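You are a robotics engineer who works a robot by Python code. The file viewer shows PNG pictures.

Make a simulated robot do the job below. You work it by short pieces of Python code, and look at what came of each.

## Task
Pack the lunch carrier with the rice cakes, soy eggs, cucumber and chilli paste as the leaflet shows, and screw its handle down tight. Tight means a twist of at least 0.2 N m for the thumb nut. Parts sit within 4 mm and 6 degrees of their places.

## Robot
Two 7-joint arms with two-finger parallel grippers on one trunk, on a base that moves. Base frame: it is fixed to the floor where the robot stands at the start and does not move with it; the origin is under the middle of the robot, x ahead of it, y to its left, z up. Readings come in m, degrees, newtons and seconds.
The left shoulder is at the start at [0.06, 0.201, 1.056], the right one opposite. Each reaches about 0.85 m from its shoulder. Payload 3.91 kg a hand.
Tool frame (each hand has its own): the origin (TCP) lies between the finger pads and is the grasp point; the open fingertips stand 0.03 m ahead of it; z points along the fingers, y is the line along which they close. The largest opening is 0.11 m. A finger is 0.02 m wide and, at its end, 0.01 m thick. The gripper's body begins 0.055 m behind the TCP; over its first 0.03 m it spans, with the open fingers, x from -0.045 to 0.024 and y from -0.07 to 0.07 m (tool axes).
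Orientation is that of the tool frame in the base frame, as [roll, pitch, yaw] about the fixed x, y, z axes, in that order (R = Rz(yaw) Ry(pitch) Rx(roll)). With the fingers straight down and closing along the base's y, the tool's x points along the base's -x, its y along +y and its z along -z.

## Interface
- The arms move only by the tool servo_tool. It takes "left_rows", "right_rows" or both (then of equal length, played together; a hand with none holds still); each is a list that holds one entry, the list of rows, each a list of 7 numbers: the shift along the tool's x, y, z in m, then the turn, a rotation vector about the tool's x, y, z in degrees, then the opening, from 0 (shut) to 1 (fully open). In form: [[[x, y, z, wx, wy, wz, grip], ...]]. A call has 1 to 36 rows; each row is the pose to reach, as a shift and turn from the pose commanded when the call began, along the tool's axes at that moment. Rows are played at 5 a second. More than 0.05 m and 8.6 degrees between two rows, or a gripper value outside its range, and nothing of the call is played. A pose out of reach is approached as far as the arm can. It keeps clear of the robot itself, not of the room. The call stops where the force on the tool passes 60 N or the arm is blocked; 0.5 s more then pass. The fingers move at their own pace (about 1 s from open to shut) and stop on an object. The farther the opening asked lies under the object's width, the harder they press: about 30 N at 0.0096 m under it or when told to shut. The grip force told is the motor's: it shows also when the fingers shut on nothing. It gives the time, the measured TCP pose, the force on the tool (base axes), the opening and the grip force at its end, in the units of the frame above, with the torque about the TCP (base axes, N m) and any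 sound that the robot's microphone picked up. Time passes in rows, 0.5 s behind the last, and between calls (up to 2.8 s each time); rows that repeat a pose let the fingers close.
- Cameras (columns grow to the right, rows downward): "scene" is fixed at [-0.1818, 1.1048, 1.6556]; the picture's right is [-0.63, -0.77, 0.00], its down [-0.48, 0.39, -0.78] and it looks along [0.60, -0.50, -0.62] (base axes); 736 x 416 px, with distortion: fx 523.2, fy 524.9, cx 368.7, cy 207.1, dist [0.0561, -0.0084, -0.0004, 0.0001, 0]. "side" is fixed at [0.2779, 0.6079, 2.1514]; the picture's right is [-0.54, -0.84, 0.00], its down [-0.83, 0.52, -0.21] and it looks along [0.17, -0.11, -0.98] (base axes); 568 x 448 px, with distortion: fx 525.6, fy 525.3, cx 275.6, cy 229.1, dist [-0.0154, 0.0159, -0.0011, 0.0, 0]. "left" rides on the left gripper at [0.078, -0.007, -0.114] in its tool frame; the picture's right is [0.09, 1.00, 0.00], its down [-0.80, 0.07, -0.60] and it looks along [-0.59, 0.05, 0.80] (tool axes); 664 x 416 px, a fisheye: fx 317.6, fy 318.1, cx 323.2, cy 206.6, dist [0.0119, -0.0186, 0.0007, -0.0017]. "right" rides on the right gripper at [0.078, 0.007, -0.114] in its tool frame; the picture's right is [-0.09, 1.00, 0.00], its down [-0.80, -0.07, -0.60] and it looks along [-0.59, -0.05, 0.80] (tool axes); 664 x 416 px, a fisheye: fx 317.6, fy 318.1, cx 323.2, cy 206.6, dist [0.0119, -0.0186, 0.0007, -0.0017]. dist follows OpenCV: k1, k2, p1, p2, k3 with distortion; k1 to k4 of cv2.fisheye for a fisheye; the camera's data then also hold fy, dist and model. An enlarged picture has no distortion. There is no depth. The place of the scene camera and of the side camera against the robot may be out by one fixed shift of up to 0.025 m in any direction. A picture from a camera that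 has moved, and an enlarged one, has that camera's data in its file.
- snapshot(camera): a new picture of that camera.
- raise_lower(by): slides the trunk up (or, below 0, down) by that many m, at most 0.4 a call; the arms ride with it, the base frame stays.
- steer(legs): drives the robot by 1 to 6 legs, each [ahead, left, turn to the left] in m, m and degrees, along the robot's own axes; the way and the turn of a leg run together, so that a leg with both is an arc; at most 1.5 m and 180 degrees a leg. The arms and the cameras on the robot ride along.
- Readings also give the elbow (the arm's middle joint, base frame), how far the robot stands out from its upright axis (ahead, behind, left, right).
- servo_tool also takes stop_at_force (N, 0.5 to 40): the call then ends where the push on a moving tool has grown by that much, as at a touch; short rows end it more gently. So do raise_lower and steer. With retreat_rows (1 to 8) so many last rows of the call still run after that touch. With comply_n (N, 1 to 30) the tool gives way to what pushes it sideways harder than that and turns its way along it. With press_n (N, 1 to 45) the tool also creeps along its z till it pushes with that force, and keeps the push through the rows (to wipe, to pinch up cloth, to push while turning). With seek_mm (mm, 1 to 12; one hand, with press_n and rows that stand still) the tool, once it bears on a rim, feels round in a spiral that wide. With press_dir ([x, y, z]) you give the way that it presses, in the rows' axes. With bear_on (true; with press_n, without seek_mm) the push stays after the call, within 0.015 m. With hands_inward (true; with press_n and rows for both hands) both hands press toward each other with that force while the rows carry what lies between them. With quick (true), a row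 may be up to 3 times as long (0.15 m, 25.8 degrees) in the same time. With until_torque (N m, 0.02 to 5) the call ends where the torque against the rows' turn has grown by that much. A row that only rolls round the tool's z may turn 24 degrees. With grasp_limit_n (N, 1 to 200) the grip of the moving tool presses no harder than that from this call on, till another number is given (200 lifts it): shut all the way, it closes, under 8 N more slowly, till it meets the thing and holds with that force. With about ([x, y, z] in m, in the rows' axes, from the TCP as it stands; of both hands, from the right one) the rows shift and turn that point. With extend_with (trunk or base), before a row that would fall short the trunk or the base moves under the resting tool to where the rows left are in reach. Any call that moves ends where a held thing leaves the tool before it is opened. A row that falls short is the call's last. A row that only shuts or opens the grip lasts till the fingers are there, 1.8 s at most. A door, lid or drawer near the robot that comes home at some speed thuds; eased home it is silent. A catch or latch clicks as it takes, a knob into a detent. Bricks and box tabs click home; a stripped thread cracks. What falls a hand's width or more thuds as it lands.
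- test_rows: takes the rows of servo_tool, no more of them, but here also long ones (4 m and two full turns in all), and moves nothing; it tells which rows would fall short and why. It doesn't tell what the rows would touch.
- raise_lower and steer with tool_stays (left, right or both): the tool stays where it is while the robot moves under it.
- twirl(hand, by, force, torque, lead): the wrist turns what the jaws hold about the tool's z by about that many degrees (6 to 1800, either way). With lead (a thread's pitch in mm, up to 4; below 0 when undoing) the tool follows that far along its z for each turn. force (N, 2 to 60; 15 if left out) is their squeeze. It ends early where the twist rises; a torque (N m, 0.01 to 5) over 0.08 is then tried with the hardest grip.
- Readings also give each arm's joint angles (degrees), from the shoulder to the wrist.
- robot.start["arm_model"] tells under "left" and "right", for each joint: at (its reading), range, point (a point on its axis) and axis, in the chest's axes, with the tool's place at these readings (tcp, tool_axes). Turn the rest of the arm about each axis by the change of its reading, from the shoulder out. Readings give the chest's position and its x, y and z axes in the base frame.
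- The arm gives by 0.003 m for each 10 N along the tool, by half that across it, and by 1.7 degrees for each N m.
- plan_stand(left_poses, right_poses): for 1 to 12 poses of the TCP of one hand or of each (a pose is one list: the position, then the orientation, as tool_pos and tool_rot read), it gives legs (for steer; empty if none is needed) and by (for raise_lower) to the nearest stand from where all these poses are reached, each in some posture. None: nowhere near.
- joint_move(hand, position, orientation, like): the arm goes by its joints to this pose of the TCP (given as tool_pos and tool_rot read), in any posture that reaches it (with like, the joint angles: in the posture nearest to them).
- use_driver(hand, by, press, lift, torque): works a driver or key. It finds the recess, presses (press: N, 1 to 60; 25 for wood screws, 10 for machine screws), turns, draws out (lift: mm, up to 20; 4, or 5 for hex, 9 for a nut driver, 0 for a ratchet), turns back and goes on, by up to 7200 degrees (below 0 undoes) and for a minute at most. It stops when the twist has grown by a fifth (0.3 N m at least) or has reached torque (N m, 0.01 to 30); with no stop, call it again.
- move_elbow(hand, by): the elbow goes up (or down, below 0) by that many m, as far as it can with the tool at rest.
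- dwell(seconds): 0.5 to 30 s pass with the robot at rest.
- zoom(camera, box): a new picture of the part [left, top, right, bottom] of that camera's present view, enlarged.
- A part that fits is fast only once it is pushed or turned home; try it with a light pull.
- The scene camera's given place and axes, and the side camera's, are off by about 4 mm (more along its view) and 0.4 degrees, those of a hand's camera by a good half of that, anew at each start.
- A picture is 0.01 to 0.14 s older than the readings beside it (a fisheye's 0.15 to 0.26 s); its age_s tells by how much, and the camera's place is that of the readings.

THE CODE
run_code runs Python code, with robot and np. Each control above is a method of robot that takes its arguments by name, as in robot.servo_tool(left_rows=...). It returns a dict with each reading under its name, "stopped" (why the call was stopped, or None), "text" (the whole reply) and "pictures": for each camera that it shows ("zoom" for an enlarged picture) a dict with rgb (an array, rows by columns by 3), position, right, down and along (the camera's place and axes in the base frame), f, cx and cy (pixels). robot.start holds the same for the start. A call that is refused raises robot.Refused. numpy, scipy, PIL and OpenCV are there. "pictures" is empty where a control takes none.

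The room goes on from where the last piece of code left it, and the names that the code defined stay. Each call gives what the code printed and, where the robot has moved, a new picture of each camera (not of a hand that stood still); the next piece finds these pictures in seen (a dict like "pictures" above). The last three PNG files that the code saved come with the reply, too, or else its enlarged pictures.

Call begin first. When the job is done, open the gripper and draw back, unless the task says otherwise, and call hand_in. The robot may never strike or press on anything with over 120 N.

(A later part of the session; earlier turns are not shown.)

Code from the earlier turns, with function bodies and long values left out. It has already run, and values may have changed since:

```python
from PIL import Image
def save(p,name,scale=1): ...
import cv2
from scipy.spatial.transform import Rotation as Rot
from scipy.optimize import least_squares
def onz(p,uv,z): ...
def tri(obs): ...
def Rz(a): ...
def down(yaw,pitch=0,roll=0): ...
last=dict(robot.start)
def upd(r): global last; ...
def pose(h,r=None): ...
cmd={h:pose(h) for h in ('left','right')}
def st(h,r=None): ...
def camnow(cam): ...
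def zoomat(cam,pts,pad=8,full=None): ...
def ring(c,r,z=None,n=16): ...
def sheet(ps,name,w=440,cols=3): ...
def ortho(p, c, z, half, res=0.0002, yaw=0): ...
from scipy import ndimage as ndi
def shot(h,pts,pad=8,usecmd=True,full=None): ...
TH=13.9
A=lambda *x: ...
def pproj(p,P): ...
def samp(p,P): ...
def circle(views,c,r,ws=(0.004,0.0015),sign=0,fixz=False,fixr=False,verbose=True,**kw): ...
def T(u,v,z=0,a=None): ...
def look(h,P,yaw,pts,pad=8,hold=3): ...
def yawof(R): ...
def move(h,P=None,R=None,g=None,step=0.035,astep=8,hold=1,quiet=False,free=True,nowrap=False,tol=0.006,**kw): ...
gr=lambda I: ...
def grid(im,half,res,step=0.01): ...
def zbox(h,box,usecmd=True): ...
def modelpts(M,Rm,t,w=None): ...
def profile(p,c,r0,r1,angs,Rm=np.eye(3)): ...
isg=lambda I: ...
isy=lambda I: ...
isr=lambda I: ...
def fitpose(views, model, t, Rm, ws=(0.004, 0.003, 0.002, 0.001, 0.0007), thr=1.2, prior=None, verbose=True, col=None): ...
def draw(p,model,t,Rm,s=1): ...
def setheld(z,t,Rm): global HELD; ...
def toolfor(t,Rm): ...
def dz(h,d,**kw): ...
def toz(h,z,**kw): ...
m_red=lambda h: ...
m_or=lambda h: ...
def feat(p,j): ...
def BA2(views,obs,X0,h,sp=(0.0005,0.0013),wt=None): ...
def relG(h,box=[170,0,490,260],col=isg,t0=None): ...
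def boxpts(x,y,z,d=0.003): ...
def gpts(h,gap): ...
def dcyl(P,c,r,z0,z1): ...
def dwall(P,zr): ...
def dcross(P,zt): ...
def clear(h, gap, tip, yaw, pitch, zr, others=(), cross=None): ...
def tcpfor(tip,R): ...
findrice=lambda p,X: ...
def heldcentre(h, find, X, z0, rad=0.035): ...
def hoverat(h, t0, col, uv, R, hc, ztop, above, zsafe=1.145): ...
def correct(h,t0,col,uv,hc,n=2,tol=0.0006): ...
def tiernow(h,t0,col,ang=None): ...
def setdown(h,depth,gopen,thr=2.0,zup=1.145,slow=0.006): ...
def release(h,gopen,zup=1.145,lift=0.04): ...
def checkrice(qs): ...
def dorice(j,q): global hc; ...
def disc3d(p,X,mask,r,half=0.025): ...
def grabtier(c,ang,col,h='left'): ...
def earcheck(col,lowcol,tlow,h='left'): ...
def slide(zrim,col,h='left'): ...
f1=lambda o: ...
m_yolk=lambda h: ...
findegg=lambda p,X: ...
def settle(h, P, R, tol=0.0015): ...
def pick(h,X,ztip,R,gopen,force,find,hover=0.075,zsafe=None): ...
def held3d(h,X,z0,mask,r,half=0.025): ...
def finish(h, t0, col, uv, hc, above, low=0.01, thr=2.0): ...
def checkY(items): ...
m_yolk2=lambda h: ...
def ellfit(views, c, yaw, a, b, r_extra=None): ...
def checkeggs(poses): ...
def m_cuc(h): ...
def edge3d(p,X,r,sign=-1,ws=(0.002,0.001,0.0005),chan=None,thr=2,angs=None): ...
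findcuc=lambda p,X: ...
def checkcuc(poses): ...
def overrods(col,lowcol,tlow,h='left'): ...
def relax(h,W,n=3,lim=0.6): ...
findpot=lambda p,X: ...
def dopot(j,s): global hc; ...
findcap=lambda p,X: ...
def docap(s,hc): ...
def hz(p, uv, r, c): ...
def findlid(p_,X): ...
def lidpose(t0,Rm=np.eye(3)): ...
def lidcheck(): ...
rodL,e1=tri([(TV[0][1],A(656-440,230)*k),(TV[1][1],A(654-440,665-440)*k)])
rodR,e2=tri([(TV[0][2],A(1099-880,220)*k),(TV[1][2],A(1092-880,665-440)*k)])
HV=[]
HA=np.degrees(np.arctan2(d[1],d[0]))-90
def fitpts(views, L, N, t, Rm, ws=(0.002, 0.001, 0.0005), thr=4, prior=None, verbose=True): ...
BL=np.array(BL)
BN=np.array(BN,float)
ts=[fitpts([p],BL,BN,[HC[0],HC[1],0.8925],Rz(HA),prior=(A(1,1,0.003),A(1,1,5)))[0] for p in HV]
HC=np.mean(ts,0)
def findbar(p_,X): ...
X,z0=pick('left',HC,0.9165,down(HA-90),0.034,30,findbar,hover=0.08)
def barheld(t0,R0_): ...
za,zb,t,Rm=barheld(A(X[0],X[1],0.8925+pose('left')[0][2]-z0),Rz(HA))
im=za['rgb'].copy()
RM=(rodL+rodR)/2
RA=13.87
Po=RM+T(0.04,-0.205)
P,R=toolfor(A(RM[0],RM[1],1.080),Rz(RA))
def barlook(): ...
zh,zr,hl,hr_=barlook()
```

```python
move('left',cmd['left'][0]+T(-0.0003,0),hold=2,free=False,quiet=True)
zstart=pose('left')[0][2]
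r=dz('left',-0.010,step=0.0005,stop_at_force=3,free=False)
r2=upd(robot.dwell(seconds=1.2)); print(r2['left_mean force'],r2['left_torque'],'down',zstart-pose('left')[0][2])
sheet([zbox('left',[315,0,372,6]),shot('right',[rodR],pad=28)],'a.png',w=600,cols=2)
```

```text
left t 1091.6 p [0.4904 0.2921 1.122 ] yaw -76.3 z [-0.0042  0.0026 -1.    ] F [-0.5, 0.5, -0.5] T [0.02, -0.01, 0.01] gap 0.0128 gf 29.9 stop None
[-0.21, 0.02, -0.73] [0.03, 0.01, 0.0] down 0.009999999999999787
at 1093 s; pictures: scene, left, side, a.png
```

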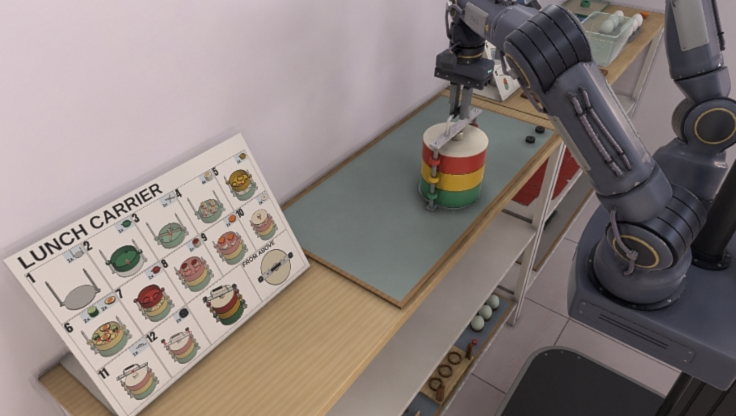

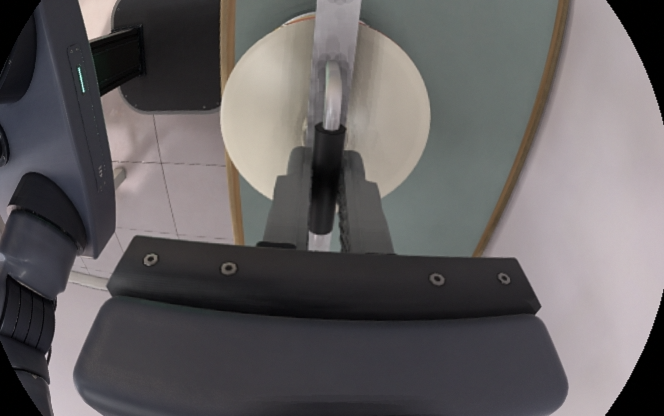

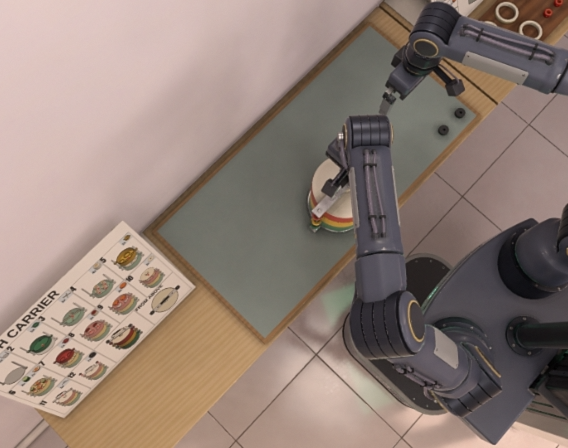

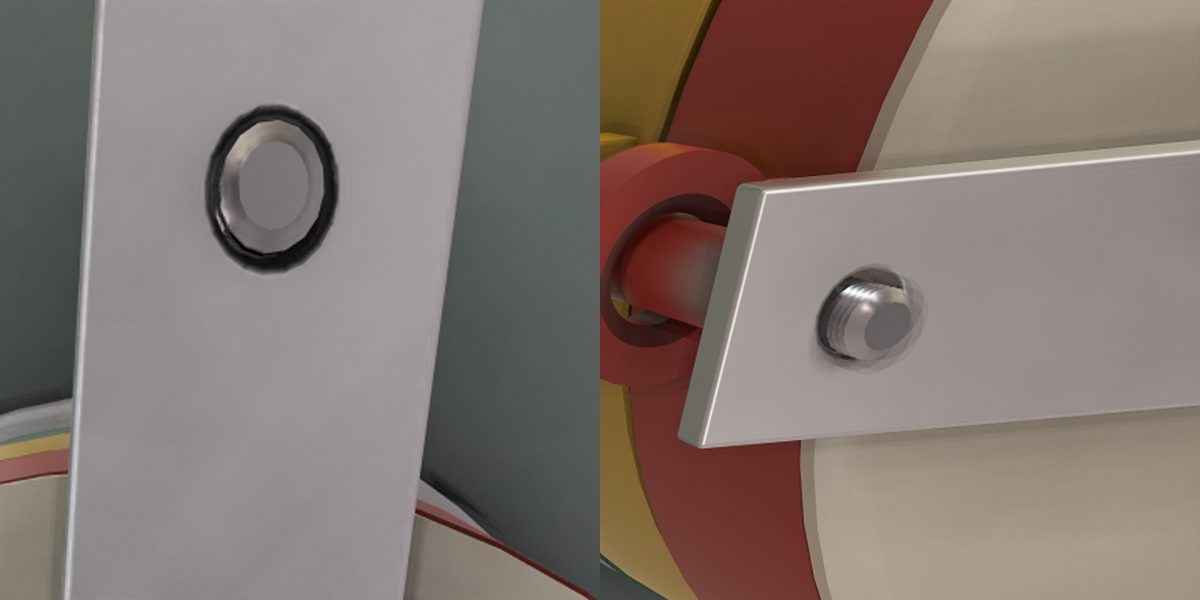

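```python
r=dz('left',-0.013,step=0.0005,stop_at_force=3.5,free=False)
r2=upd(robot.dwell(seconds=1.2)); print(r2['left_mean force'],r2['left_torque'],'down',zstart-pose('left')[0][2],'bar top',pose('left')[0][2]-HELD[0][2])
sheet([zbox('left',[315,0,372,6]),shot('right',[rodR],pad=28),zoomat('scene',[rodL,rodR],pad=18)],'a.png',w=600,cols=3)
```

```text
left t 1096.3 p [0.4896 0.2923 1.1158] yaw -76.3 z [-0.0042  0.0026 -1.    ] F [-0.3, 0.1, 0.0] T [0.0, -0.01, -0.01] gap 0.0128 gf 30.6 stop stopped in row 15 (left hand): the force on the tool changed by as much as was asked; the commanded pose now lies on the row's line, as far along as the tool got
[-0.56, 0.02, -0.53] [-0.02, 0.07, 0.07] down 0.01519999999999988 bar top 1.063305364410438
at 1098 s; pictures: scene, left, side, a.png
```

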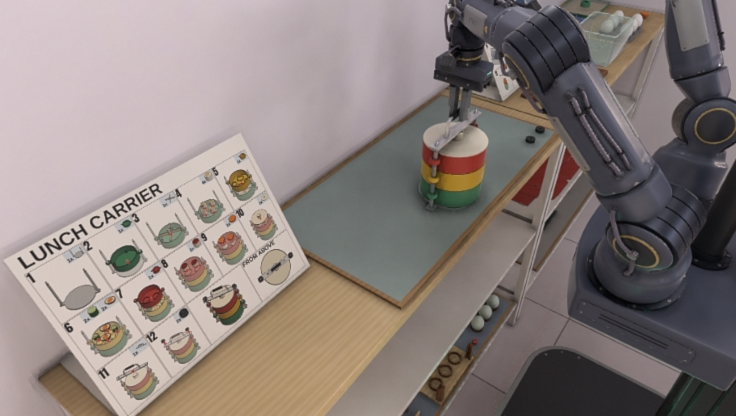

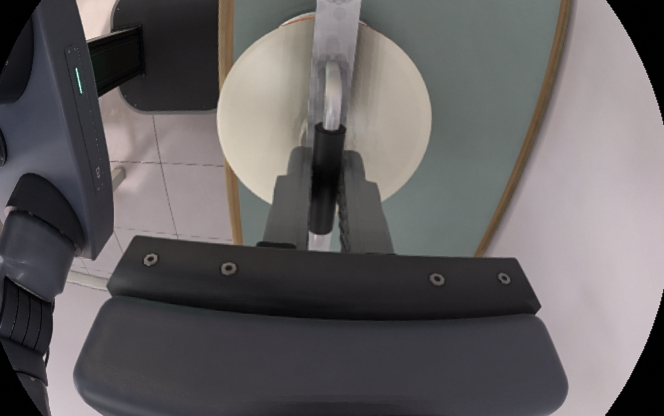

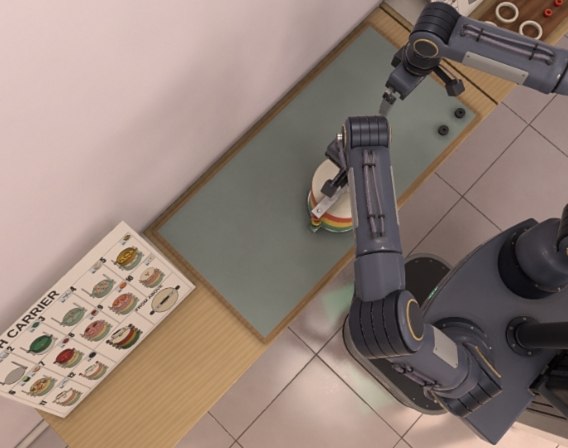

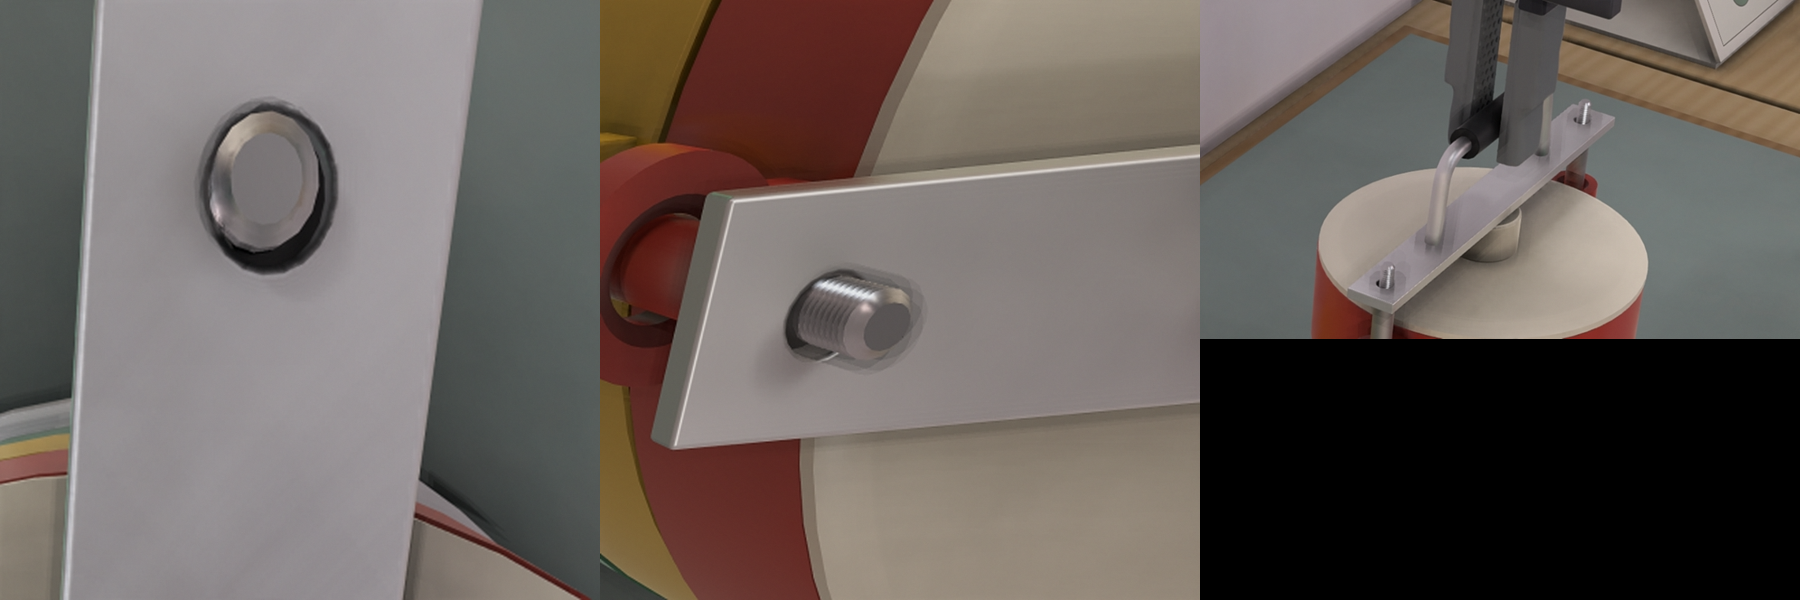

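```python
release('left',0.030,zup=1.22,lift=0.04)
move('left',[0.36,0.56,1.25],TH,g=0.5,quiet=True)
BV=[]
for R,P in [(down(TH),RM+T(0,0,0.125)),(down(TH,-30),RM+T(-0.10,-0.03,0.07))]:
    move('right',[P[0],P[1],1.20],R,g=1.0,quiet=True)
    BV.append(look('right',P,R,np.array([RM+T(a,b,c) for a in(-.02,.02) for b in (-.1,.1) for c in (-.03,.03)]),pad=4)); f=camnow('right')
    BV.append(shot('right',[rodR],pad=28,full=f))
tb,Rb_=fitpts(BV[:1],BL,BN,[RM[0],RM[1],1.061],Rz(RA))
sheet(BV,'a.png',w=664,cols=2)
NUT=[A(0.5045,-0.0402,0.902),A(0.5200,-0.1035,0.902)]
toz('right',1.20,quiet=True); move('right',[0.50,-0.03,1.18],TH,quiet=True)
NV=[]
for R,P in [(down(TH),A(0.50,-0.07,1.03)),(down(TH,-25),A(0.43,-0.09,0.97)),(down(TH+90),A(0.51,-0.07,1.03))]:
    NV.append(look('right',P,R,np.r_[ring(NUT[0],0.02),ring(NUT[1],0.02)],pad=3))
sheet(NV,'b.png',w=664,cols=2)
```

```text
left t 1099.2 p [0.4901 0.2923 1.1171] yaw -76.2 z [-0.0076  0.0017 -1.    ] F [-0.6, -0.4, 0.3] T [-0.01, 0.04, -0.06] gap 0.0298 gf 0.0 stop None
bar [0.4906 0.2914 1.0615] rpy [ 0.14  1.2  13.94] inl 162 / 258
at 1126 s; pictures: scene, right, left, side, a.png, b.png
```

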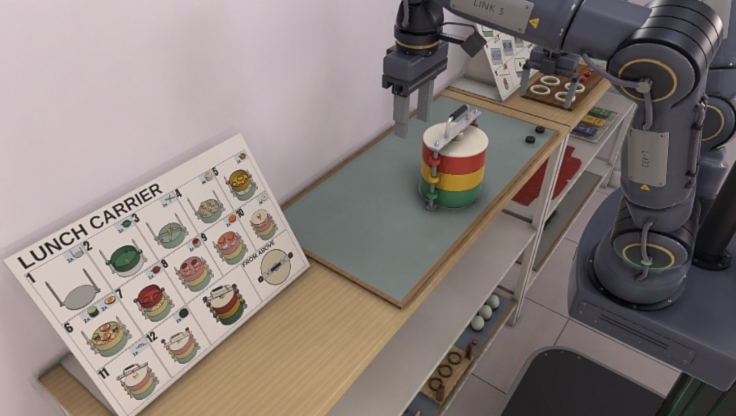

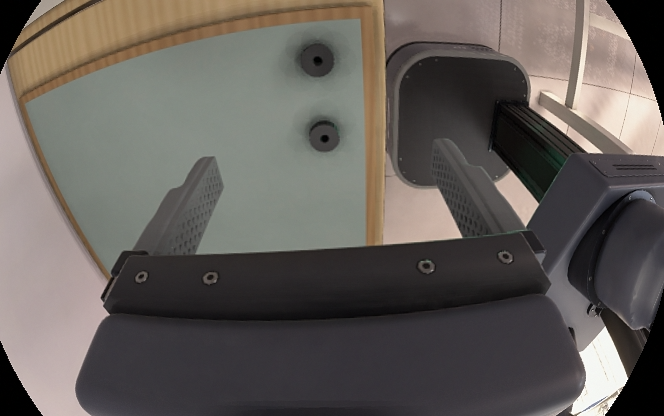

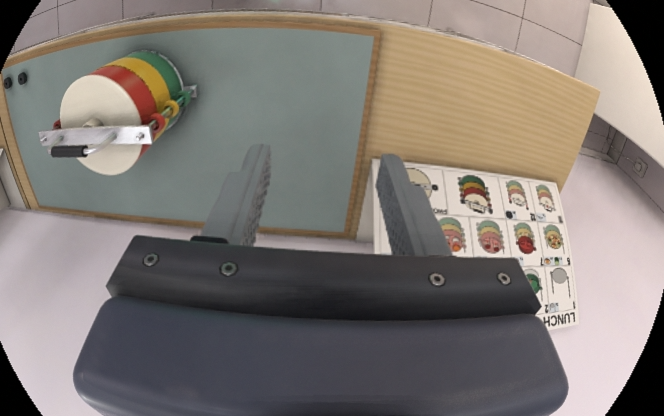

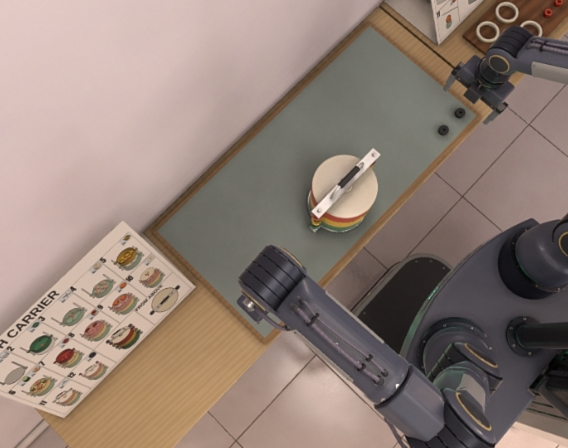

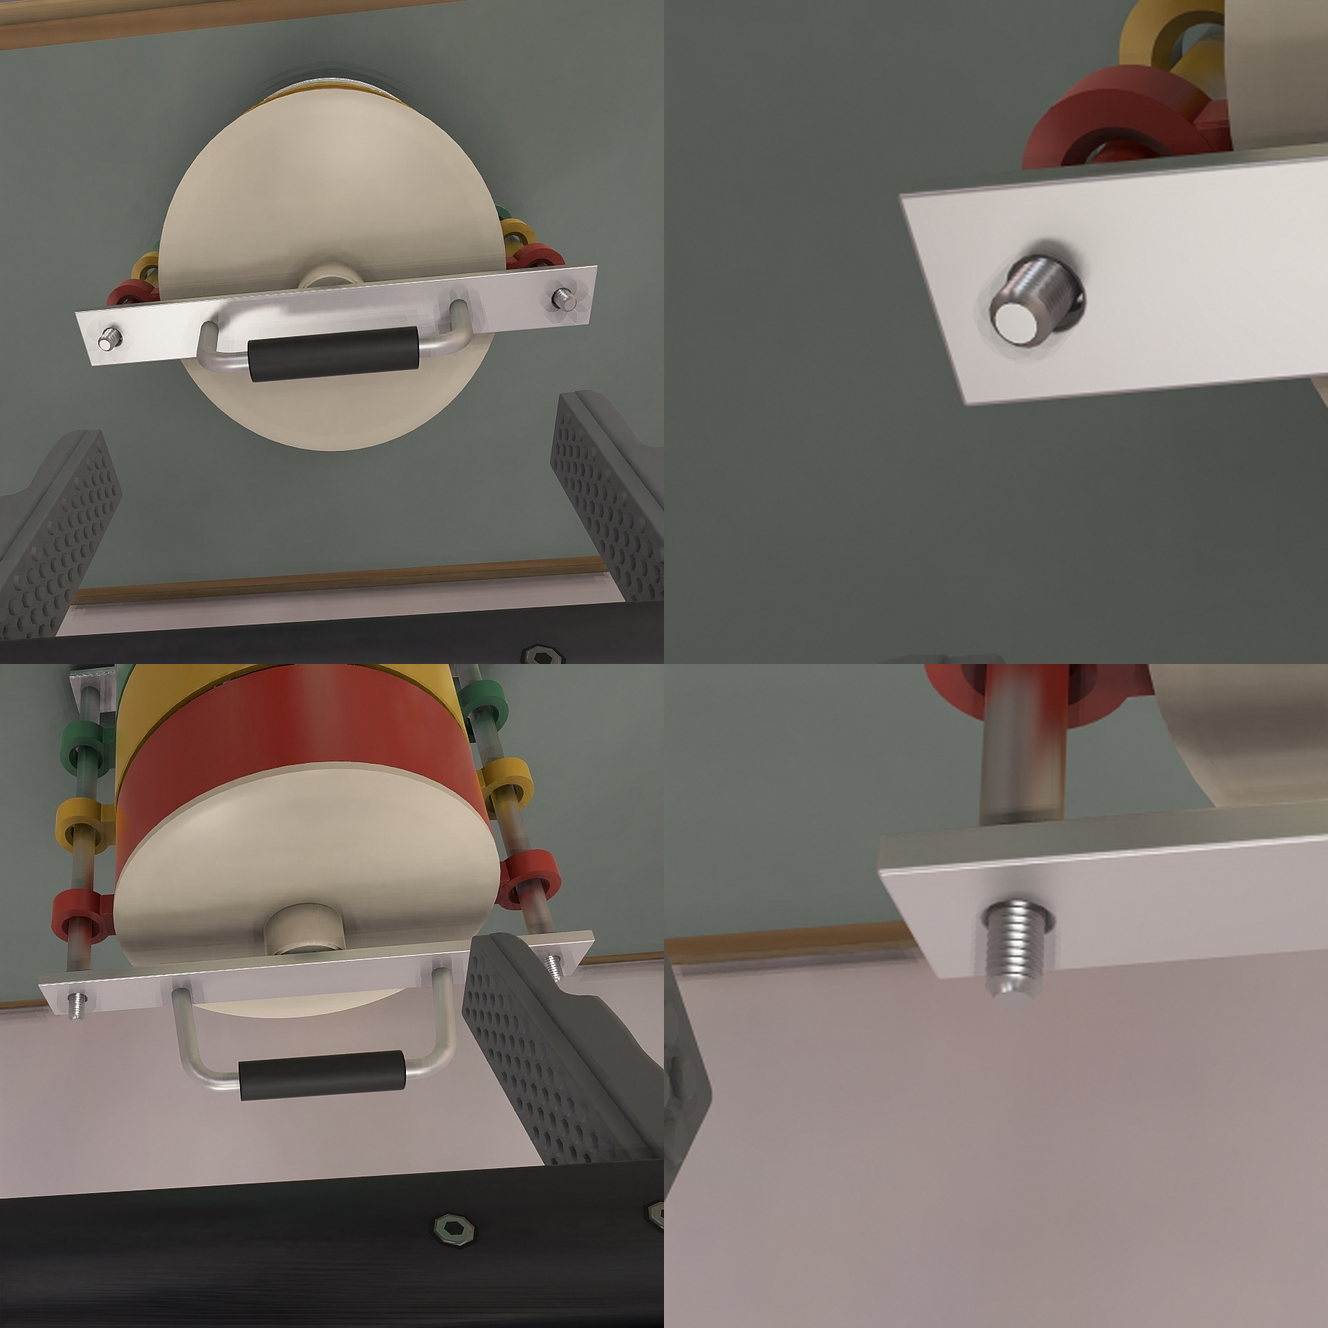

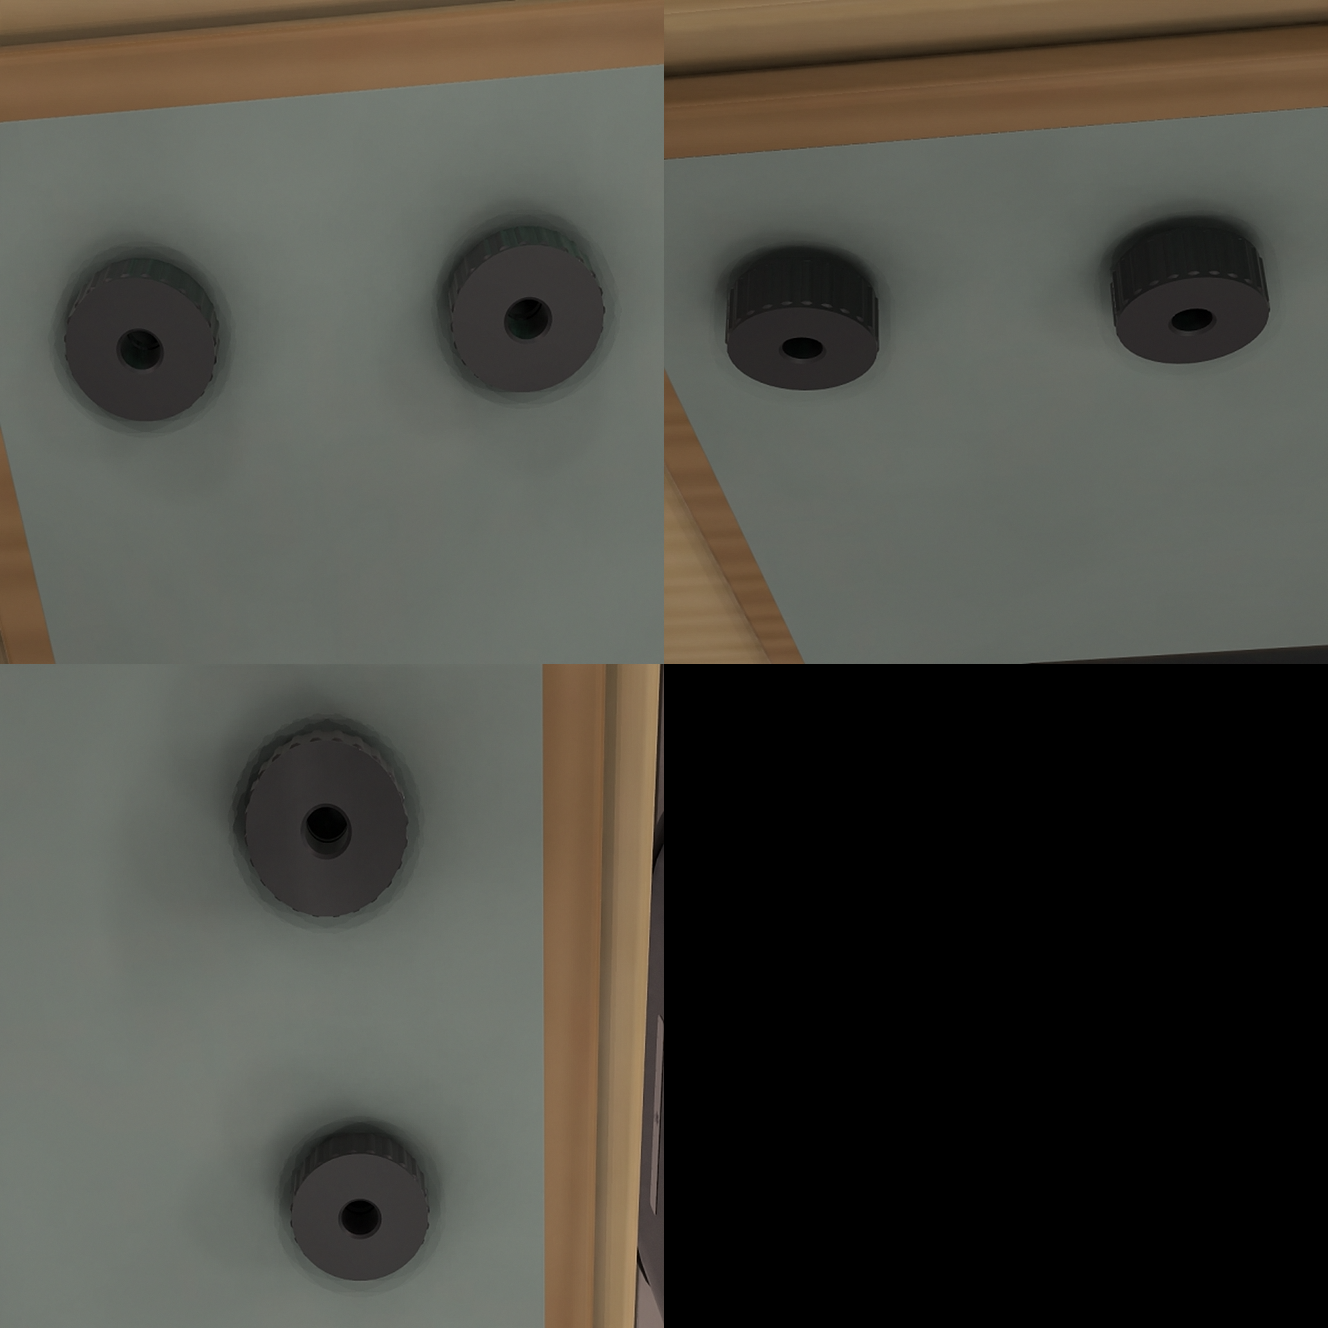

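```python
n0,e0=tri([(NV[0],(528,318)),(NV[1],(1192-664,320)),(NV[2],(360,1219-664))]); n1,e1=tri([(NV[0],(141,348)),(NV[1],(802-664,348)),(NV[2],(326,830-664))]); print(n0,e0,n1,e1)
NUT=[n0,n1]
for n in NUT: circle([NV[0],NV[2]],n,0.0038,ws=(0.0006,0.0004),sign=1,thr=1); 
print('outer',np.linalg.norm(onz(NV[0],(451,318),n0[2])-onz(NV[0],(604,312),n0[2])))
# thread pitch on the right stud
p=BV[3]; zz=np.arange(1.0625,1.0705,0.00002); o=p['position']; dirn=(o-rodR)[:2]; dirn/=np.linalg.norm(dirn)
P=np.stack([np.full_like(zz,rodR[0]+dirn[0]*0.003),np.full_like(zz,rodR[1]+dirn[1]*0.003),zz],-1)[None]
I=samp(p,P)[0].mean(-1); I=I-ndi.gaussian_filter1d(I,40); fs=np.arange(0.5,2,0.01); amp=[abs((I*np.exp(2j*np.pi*zz*1000/f_)).sum()) for f_ in fs]; print('pitch mm',fs[np.argmax(amp)])
findnut=lambda p,X:circle([p],X,0.0037,ws=(0.002,0.0008,0.0004),sign=1,fixz=True,fixr=True,thr=1)[0]
def getnut(j,yaw):
    X,z0=pick('right',NUT[j],0.8925,down(yaw),0.040,20,findnut,hover=0.06)
    Xh=X+[0,0,pose('right')[0][2]-z0]; p=shot('right',ring(Xh,0.02),pad=3); tp,tR=p['tool']
    c=circle([p],Xh,0.0037,ws=(0.002,0.0008,0.0004),sign=1,fixz=True,thr=1)[0]; hc=tR.T@(c-tp); print(hc)
    im=ortho(p,tp,Xh[2],0.02,0.00006,yawof(tR))[0]; im=(255*(im/255.)**0.6).astype('uint8')
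    Image.fromarray(grid(im,0.02,0.00006,0.002)).save('a.png'); return hc
hn=getnut(0,TH+90)
```

```text
[ 0.5045 -0.0399  0.902 ] [0.0005 0.0003 0.0002] [ 0.5199 -0.1032  0.9019] [0.0004 0.0004 0.0002]
circle [ 0.5044 -0.0402  0.902 ] r 0.0036 inl 240 / 240
   per view [(-0.09, -0.24, -0.02), (0.11, 0.08, -0.05)]
circle [ 0.5196 -0.1033  0.9022] r 0.0036 inl 240 / 240
   per view [(-0.08, -0.2, -0.07), (0.06, 0.09, 0.04)]
outer 0.025287300027465417
pitch mm 1.0000000000000004
circle [ 0.5041 -0.0403  0.902 ] r 0.0037 inl 120 / 120
found [ 0.5041 -0.0403  0.902 ] shift mm [-0.4 -0.4  0. ]
  arm error mm [-1.2  0.8 -0.3]
right t 1136.7 p [ 0.5045 -0.0393  0.9217] yaw 103.9 z [-0.0009 -0.0038 -1.    ] F [0.0, -0.5, 1.7] T [0.01, -0.01, -0.01] gap 0.0243 gf 18.3 stop None
right t 1139.0 p [ 0.504  -0.0393  0.952 ] yaw 103.9 z [-0.0013 -0.0021 -1.    ] F [-0.8, 0.3, 0.1] T [0.01, 0.03, -0.02] gap 0.0243 gf 18.1 stop None
circle [ 0.5039 -0.0403  0.9323] r 0.0039 inl 120 / 120
[0.0006 0.0002 0.0202]
at 1140 s; pictures: scene, right, side, a.png
```

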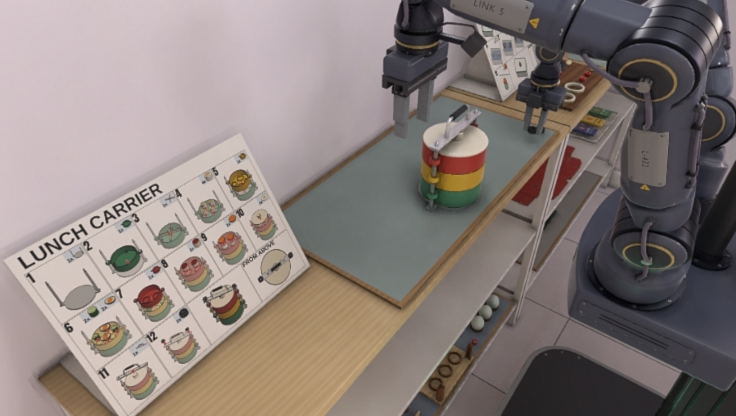

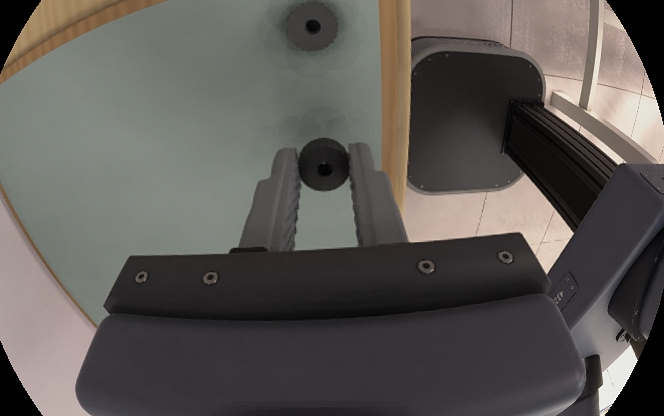

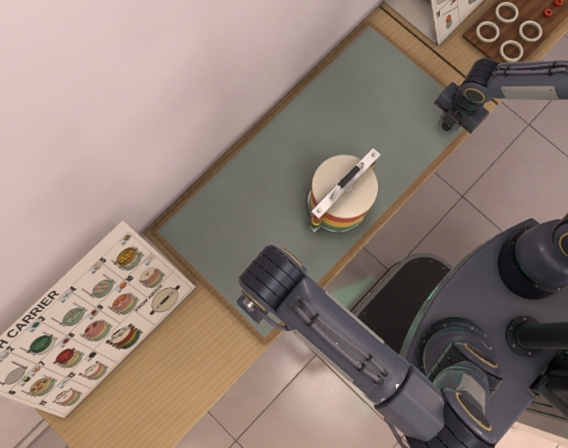

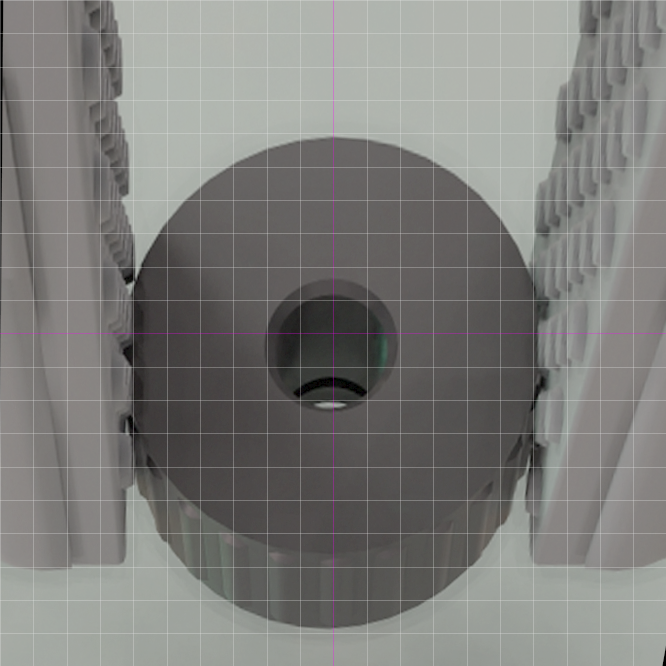

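```python
h='right'
toz(h,1.18,quiet=True)
def overpos(rod,yaw,z,hn):
    R=down(yaw); o=R@hn
    return A(rod[0]-o[0],rod[1]-o[1],z)
move(h,overpos(rodR,TH+90,1.18,hn),TH+90)
V=[]
for yw in (TH+90,TH):
    p=look(h,overpos(rodR,yw,1.14,hn),yw,np.vstack([ring(rodR,0.02),ring(rodR+[0,0,0.05],0.015)]),pad=4); V.append(p); st(h)
    print(last['right_joint angles'])
sheet(V,'a.png',w=700,cols=2)
```

```text
right t 1144.3 p [0.5104 0.208  1.1811] yaw 103.9 z [-0.0009 -0.0038 -1.    ] F [0.3, -0.8, 0.0] T [-0.03, -0.04, -0.03] gap 0.0243 gf 17.2 stop None
right t 1146.0 p [0.5095 0.2075 1.1416] yaw 103.9 z [-0.0009 -0.0038 -1.    ] F [-0.3, 0.7, -0.3] T [-0.02, -0.03, 0.01] gap 0.0243 gf 17.8 stop None
[-22.9, 36.1, 10.5, 73.8, -23.5, 82.5, -52.5]
right t 1149.7 p [0.5117 0.2061 1.1404] yaw 13.9 z [ 0.0034  0.0008 -1.    ] F [0.7, 1.3, -0.1] T [0.02, 0.02, 0.03] gap 0.0243 gf 17.6 stop None
[-33.7, 35.7, -7.8, 74.1, -13.6, 79.6, 30.5]
at 1150 s; pictures: scene, right, side, a.png
```

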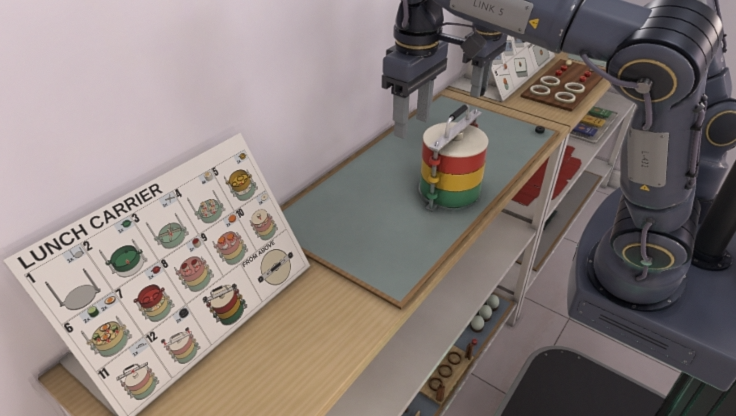

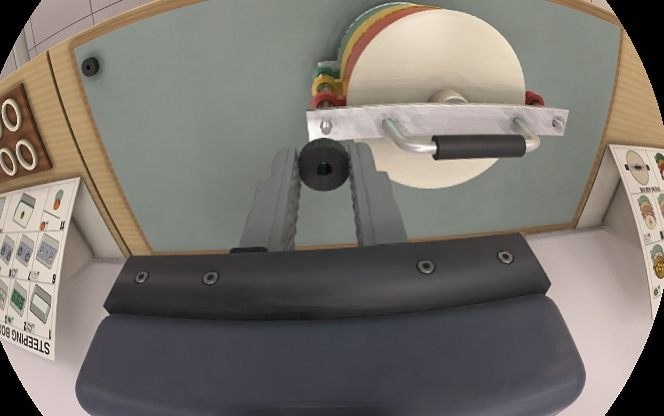

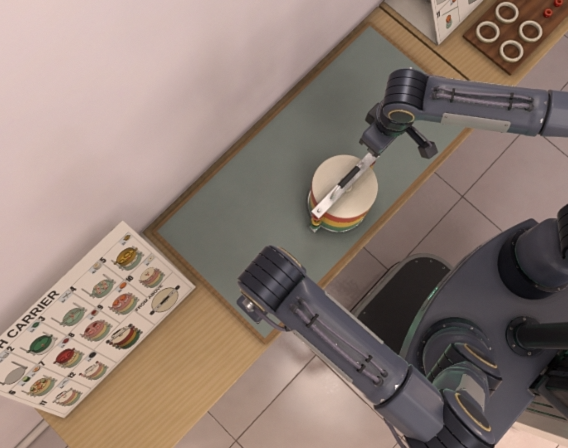

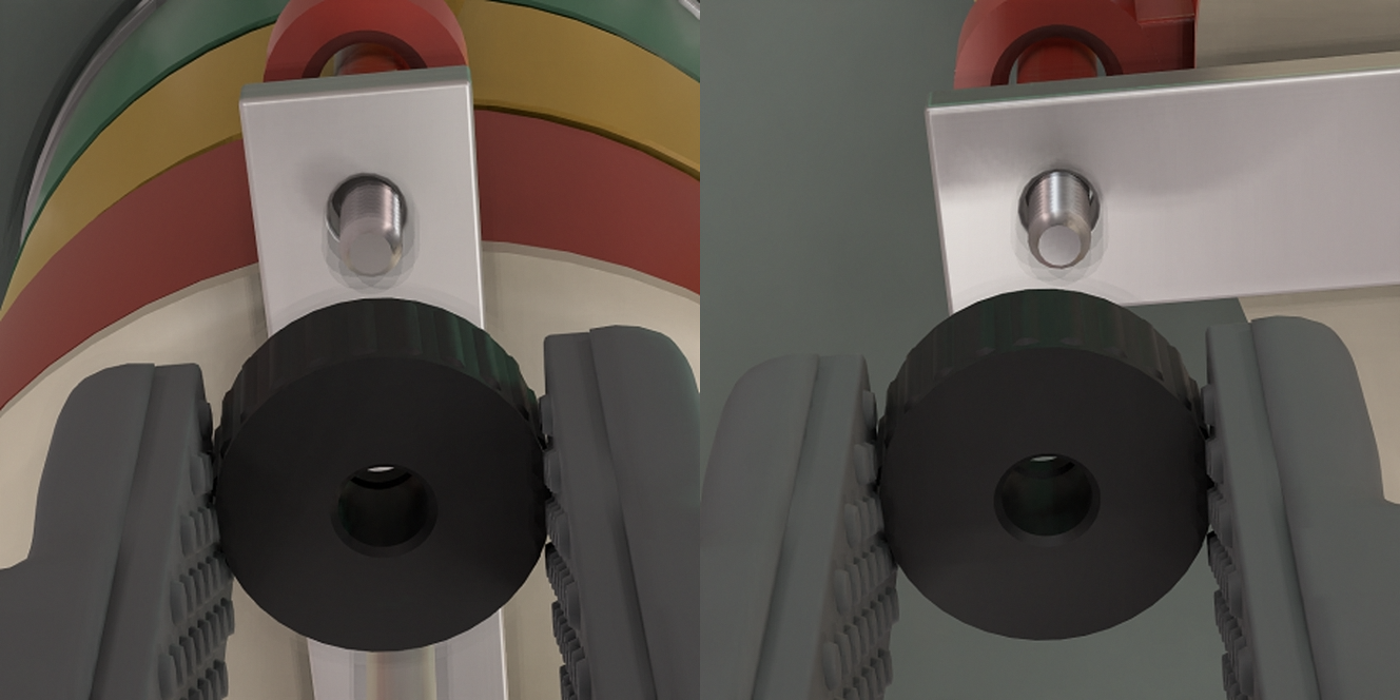

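```python
print([p['rgb'].shape for p in V])
obs=[]
for p,uv in zip(V,[(369,252),(360,246)]):
    s=p['rgb'].shape[1]/700; obs.append((p,(uv[0]*s,uv[1]*s)))
X,e=tri(obs); print('tri',X,e)
for p,uv in obs:
    x=onz(p,uv,rodR[2]); c,r=circle([p],x,0.002,ws=(0.0006,0.0003),fixz=True,thr=1)
    tp,tR=p['tool']; print(x,c,'tool',tR.T@(c-tp),tp,p['meas'][0],p['cmd'][0])
    cn=circle([p],tp+tR@hn,0.0037,ws=(0.0008,0.0004),sign=1,fixz=True,thr=1)[0]; print('nut',tR.T@(cn-tp))
    cn=circle([p],tp+tR@hn,0.0125,ws=(0.0008,0.0004),sign=1,fixz=True,thr=1)[0]; print('nut outer',tR.T@(cn-tp))
```

```text
[(664, 664, 3), (664, 664, 3)]
tri [0.5114 0.2069 1.073 ] [0.0002 0.0002]
circle [0.5111 0.2077 1.0714] r 0.0022 inl 120 / 120
[0.5112 0.2074 1.0714] [0.5111 0.2077 1.0714] tool [-0.0002 -0.0013  0.0699] [0.5099 0.2073 1.1412] [0.5095 0.2075 1.1416] [0.5114 0.2071 1.1401]
circle [0.5097 0.2062 1.121 ] r 0.0036 inl 120 / 120
nut [0.001  0.0005 0.0202]
circle [0.5102 0.2065 1.121 ] r 0.0125 inl 120 / 120
nut outer [ 0.0008 -0.0001  0.0202]
circle [0.5123 0.2073 1.0714] r 0.0021 inl 120 / 120
[0.5122 0.2072 1.0714] [0.5123 0.2073 1.0714] tool [-0.0002  0.0014  0.0691] [0.5122 0.2058 1.1405] [0.5117 0.2061 1.1404] [0.5121 0.2064 1.14  ]
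circle [0.511  0.2057 1.1202] r 0.0036 inl 120 / 120
nut [0.0012 0.0002 0.0202]
circle [0.5115 0.2056 1.1202] r 0.0126 inl 120 / 120
nut outer [ 0.0008 -0.0001  0.0202]
at 1150 s; pictures: none, as the robot has not moved
```

```python
rodR=A(0.5115,0.2070,1.0722); hn=A(0.0009,0.0,0.0202)
Y0=TH+170
move(h,overpos(rodR,TH+90,1.14,hn),TH+90,quiet=True)
move(h,overpos(rodR,Y0,1.14,hn),Y0,quiet=True)
print(last['right_joint angles'])
V2=[]
for z in (1.14,1.134):
    p=look(h,overpos(rodR,Y0,z,hn),Y0,np.vstack([ring(rodR,0.02),ring(rodR+[0,0,0.05],0.015)]),pad=4); V2.append(p); st(h)
    tp,tR=p['tool']
    c,r=circle([p],rodR,0.0021,ws=(0.0012,0.0006,0.0003),fixz=True,fixr=True,thr=1); print('stud in tool',tR.T@(c-tp))
    cn=circle([p],tp+tR@hn,0.0125,ws=(0.0008,0.0004),sign=1,fixz=True,thr=1)[0]; print('nut outer',tR.T@(cn-tp), 'diff',c-cn)
sheet(V2,'a.png',w=700,cols=2)
```

```text
[-13.1, 37.8, 26.7, 74.1, -32.2, 85.0, -126.9]
right t 1156.6 p [0.5112 0.2062 1.1391] yaw -176.3 z [ 0.0017  0.0001 -1.    ] F [0.0, -0.1, 0.3] T [-0.02, -0.02, 0.0] gap 0.0243 gf 17.9 stop None
circle [0.5111 0.207  1.0722] r 0.0021 inl 120 / 120
stud in tool [ 0.0008 -0.0007  0.0677]
circle [0.5113 0.2064 1.1197] r 0.0126 inl 110 / 113
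nut outer [ 0.001  -0.0002  0.0202] diff [-0.0003  0.0006 -0.0475]
right t 1158.1 p [0.5108 0.2063 1.1339] yaw -176.3 z [ 0.0017  0.0001 -1.    ] F [1.0, 0.3, 0.0] T [-0.05, 0.02, 0.02] gap 0.0243 gf 17.4 stop None
circle [0.5108 0.2071 1.0722] r 0.0021 inl 120 / 120
stud in tool [ 0.0002 -0.0002  0.0623]
circle [0.5117 0.2068 1.1143] r 0.0127 inl 111 / 111
nut outer [0.0011 0.0001 0.0202] diff [-0.0009  0.0003 -0.0421]
at 1158 s; pictures: scene, right, side, a.png
```

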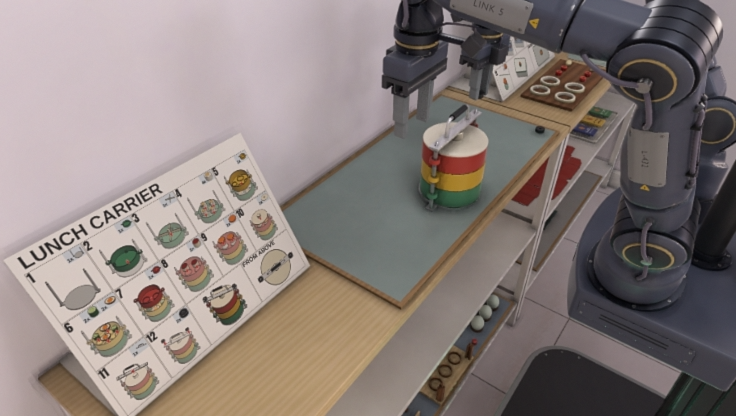

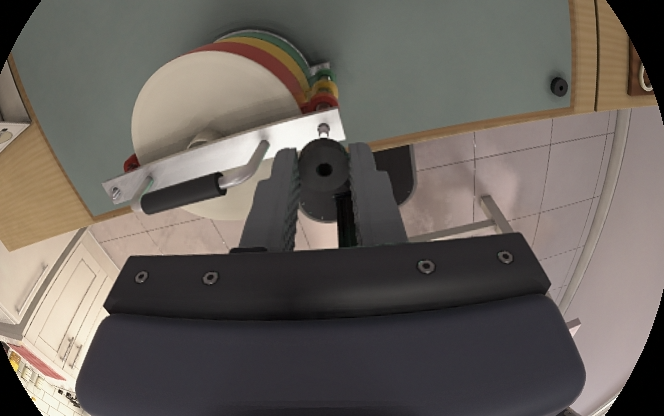

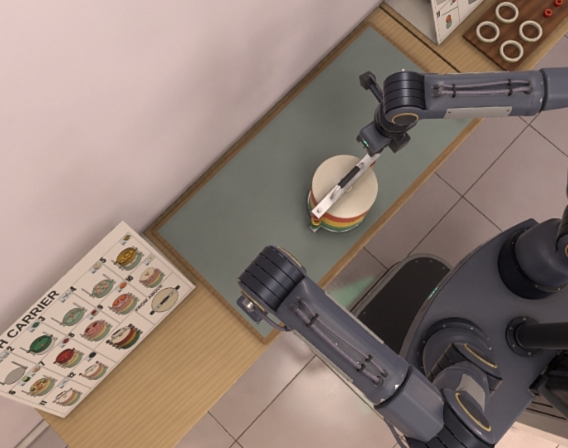

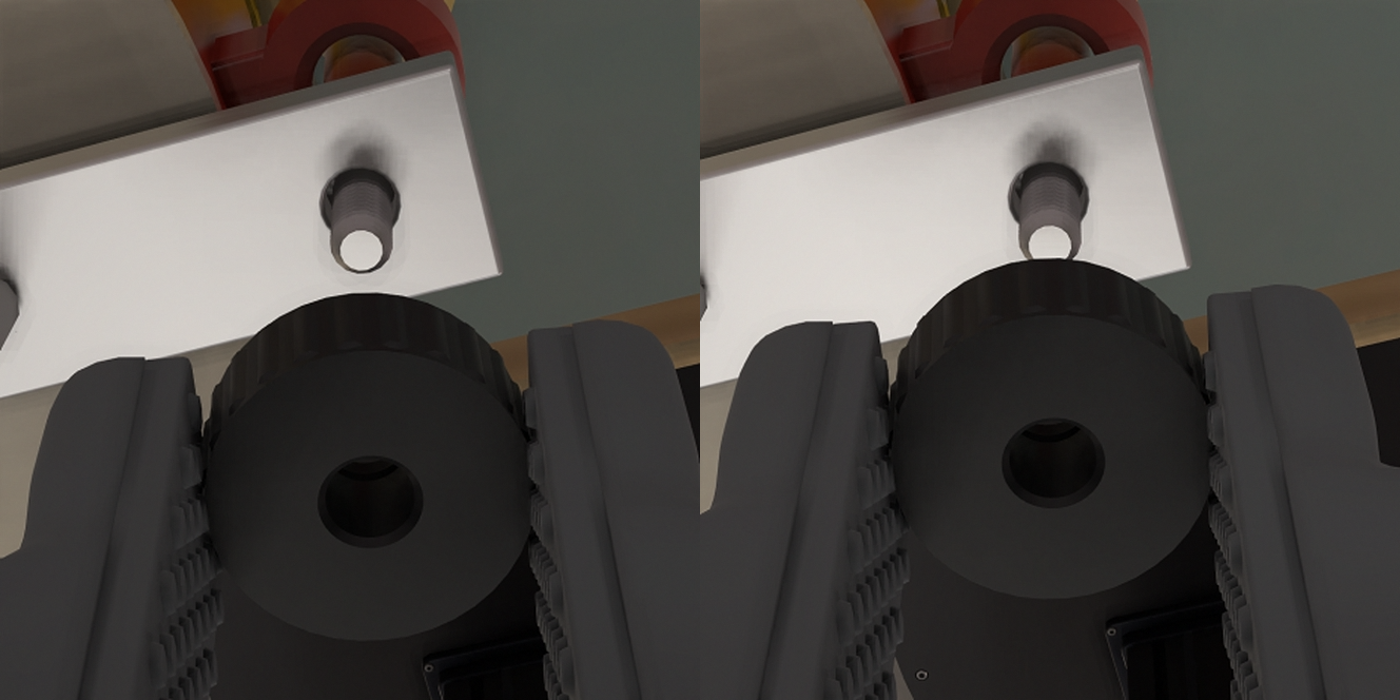

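```python
move(h,cmd[h][0]+[-0.0004,0.0004,1.113-cmd[h][0][2]],hold=2,step=0.01)
r=upd(robot.dwell(seconds=1.5)); F0=A(*r['right_mean force']); print('F0',F0,r['right_torque'])
c0=cmd[h][0].copy()
r=toz(h,1.100,step=0.001,stop_at_force=3); print(r['stopped'])
r=upd(robot.dwell(seconds=1.5)); print(r['right_mean force'],r['right_torque']); st(h)
p=shot(h,np.vstack([ring(rodR-[0,0,0.011],0.02),ring(rodR+[0,0,0.02],0.015)]),pad=4); sheet([p,zoomat('scene',ring(rodR,0.03),pad=10)],'a.png',w=700,cols=2)
```

```text
right t 1159.2 p [0.51   0.2067 1.1107] yaw -176.3 z [ 0.0017  0.0001 -1.    ] F [-0.8, -0.8, 0.5] T [-0.01, 0.03, -0.01] gap 0.0243 gf 18.2 stop None
F0 [ 0.06 -0.03 -0.18] [0.01, -0.01, -0.02]
right t 1163.6 p [0.5097 0.2054 1.1053] yaw -176.3 z [-0.  0. -1.] F [-0.7, 0.8, 0.1] T [-0.04, 0.02, 0.0] gap 0.0243 gf 17.0 stop stopped in row 12 (right hand): the force on the tool changed by as much as was asked; the commanded pose now lies on the row's line, as far along as the tool got
stopped in row 12 (right hand): the force on the tool changed by as much as was asked; the commanded pose now lies on the row's line, as far along as the tool got
[0.06, 0.14, 0.09] [-0.01, 0.02, 0.01]
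right t 1165.1 p [0.5092 0.2056 1.1061] yaw -176.3 z [ 0.0017  0.0001 -1.    ] F [0.7, 0.4, -0.2] T [-0.01, 0.02, 0.01] gap 0.0244 gf 17.3 stop None
at 1165 s; pictures: scene, right, side, a.png
```

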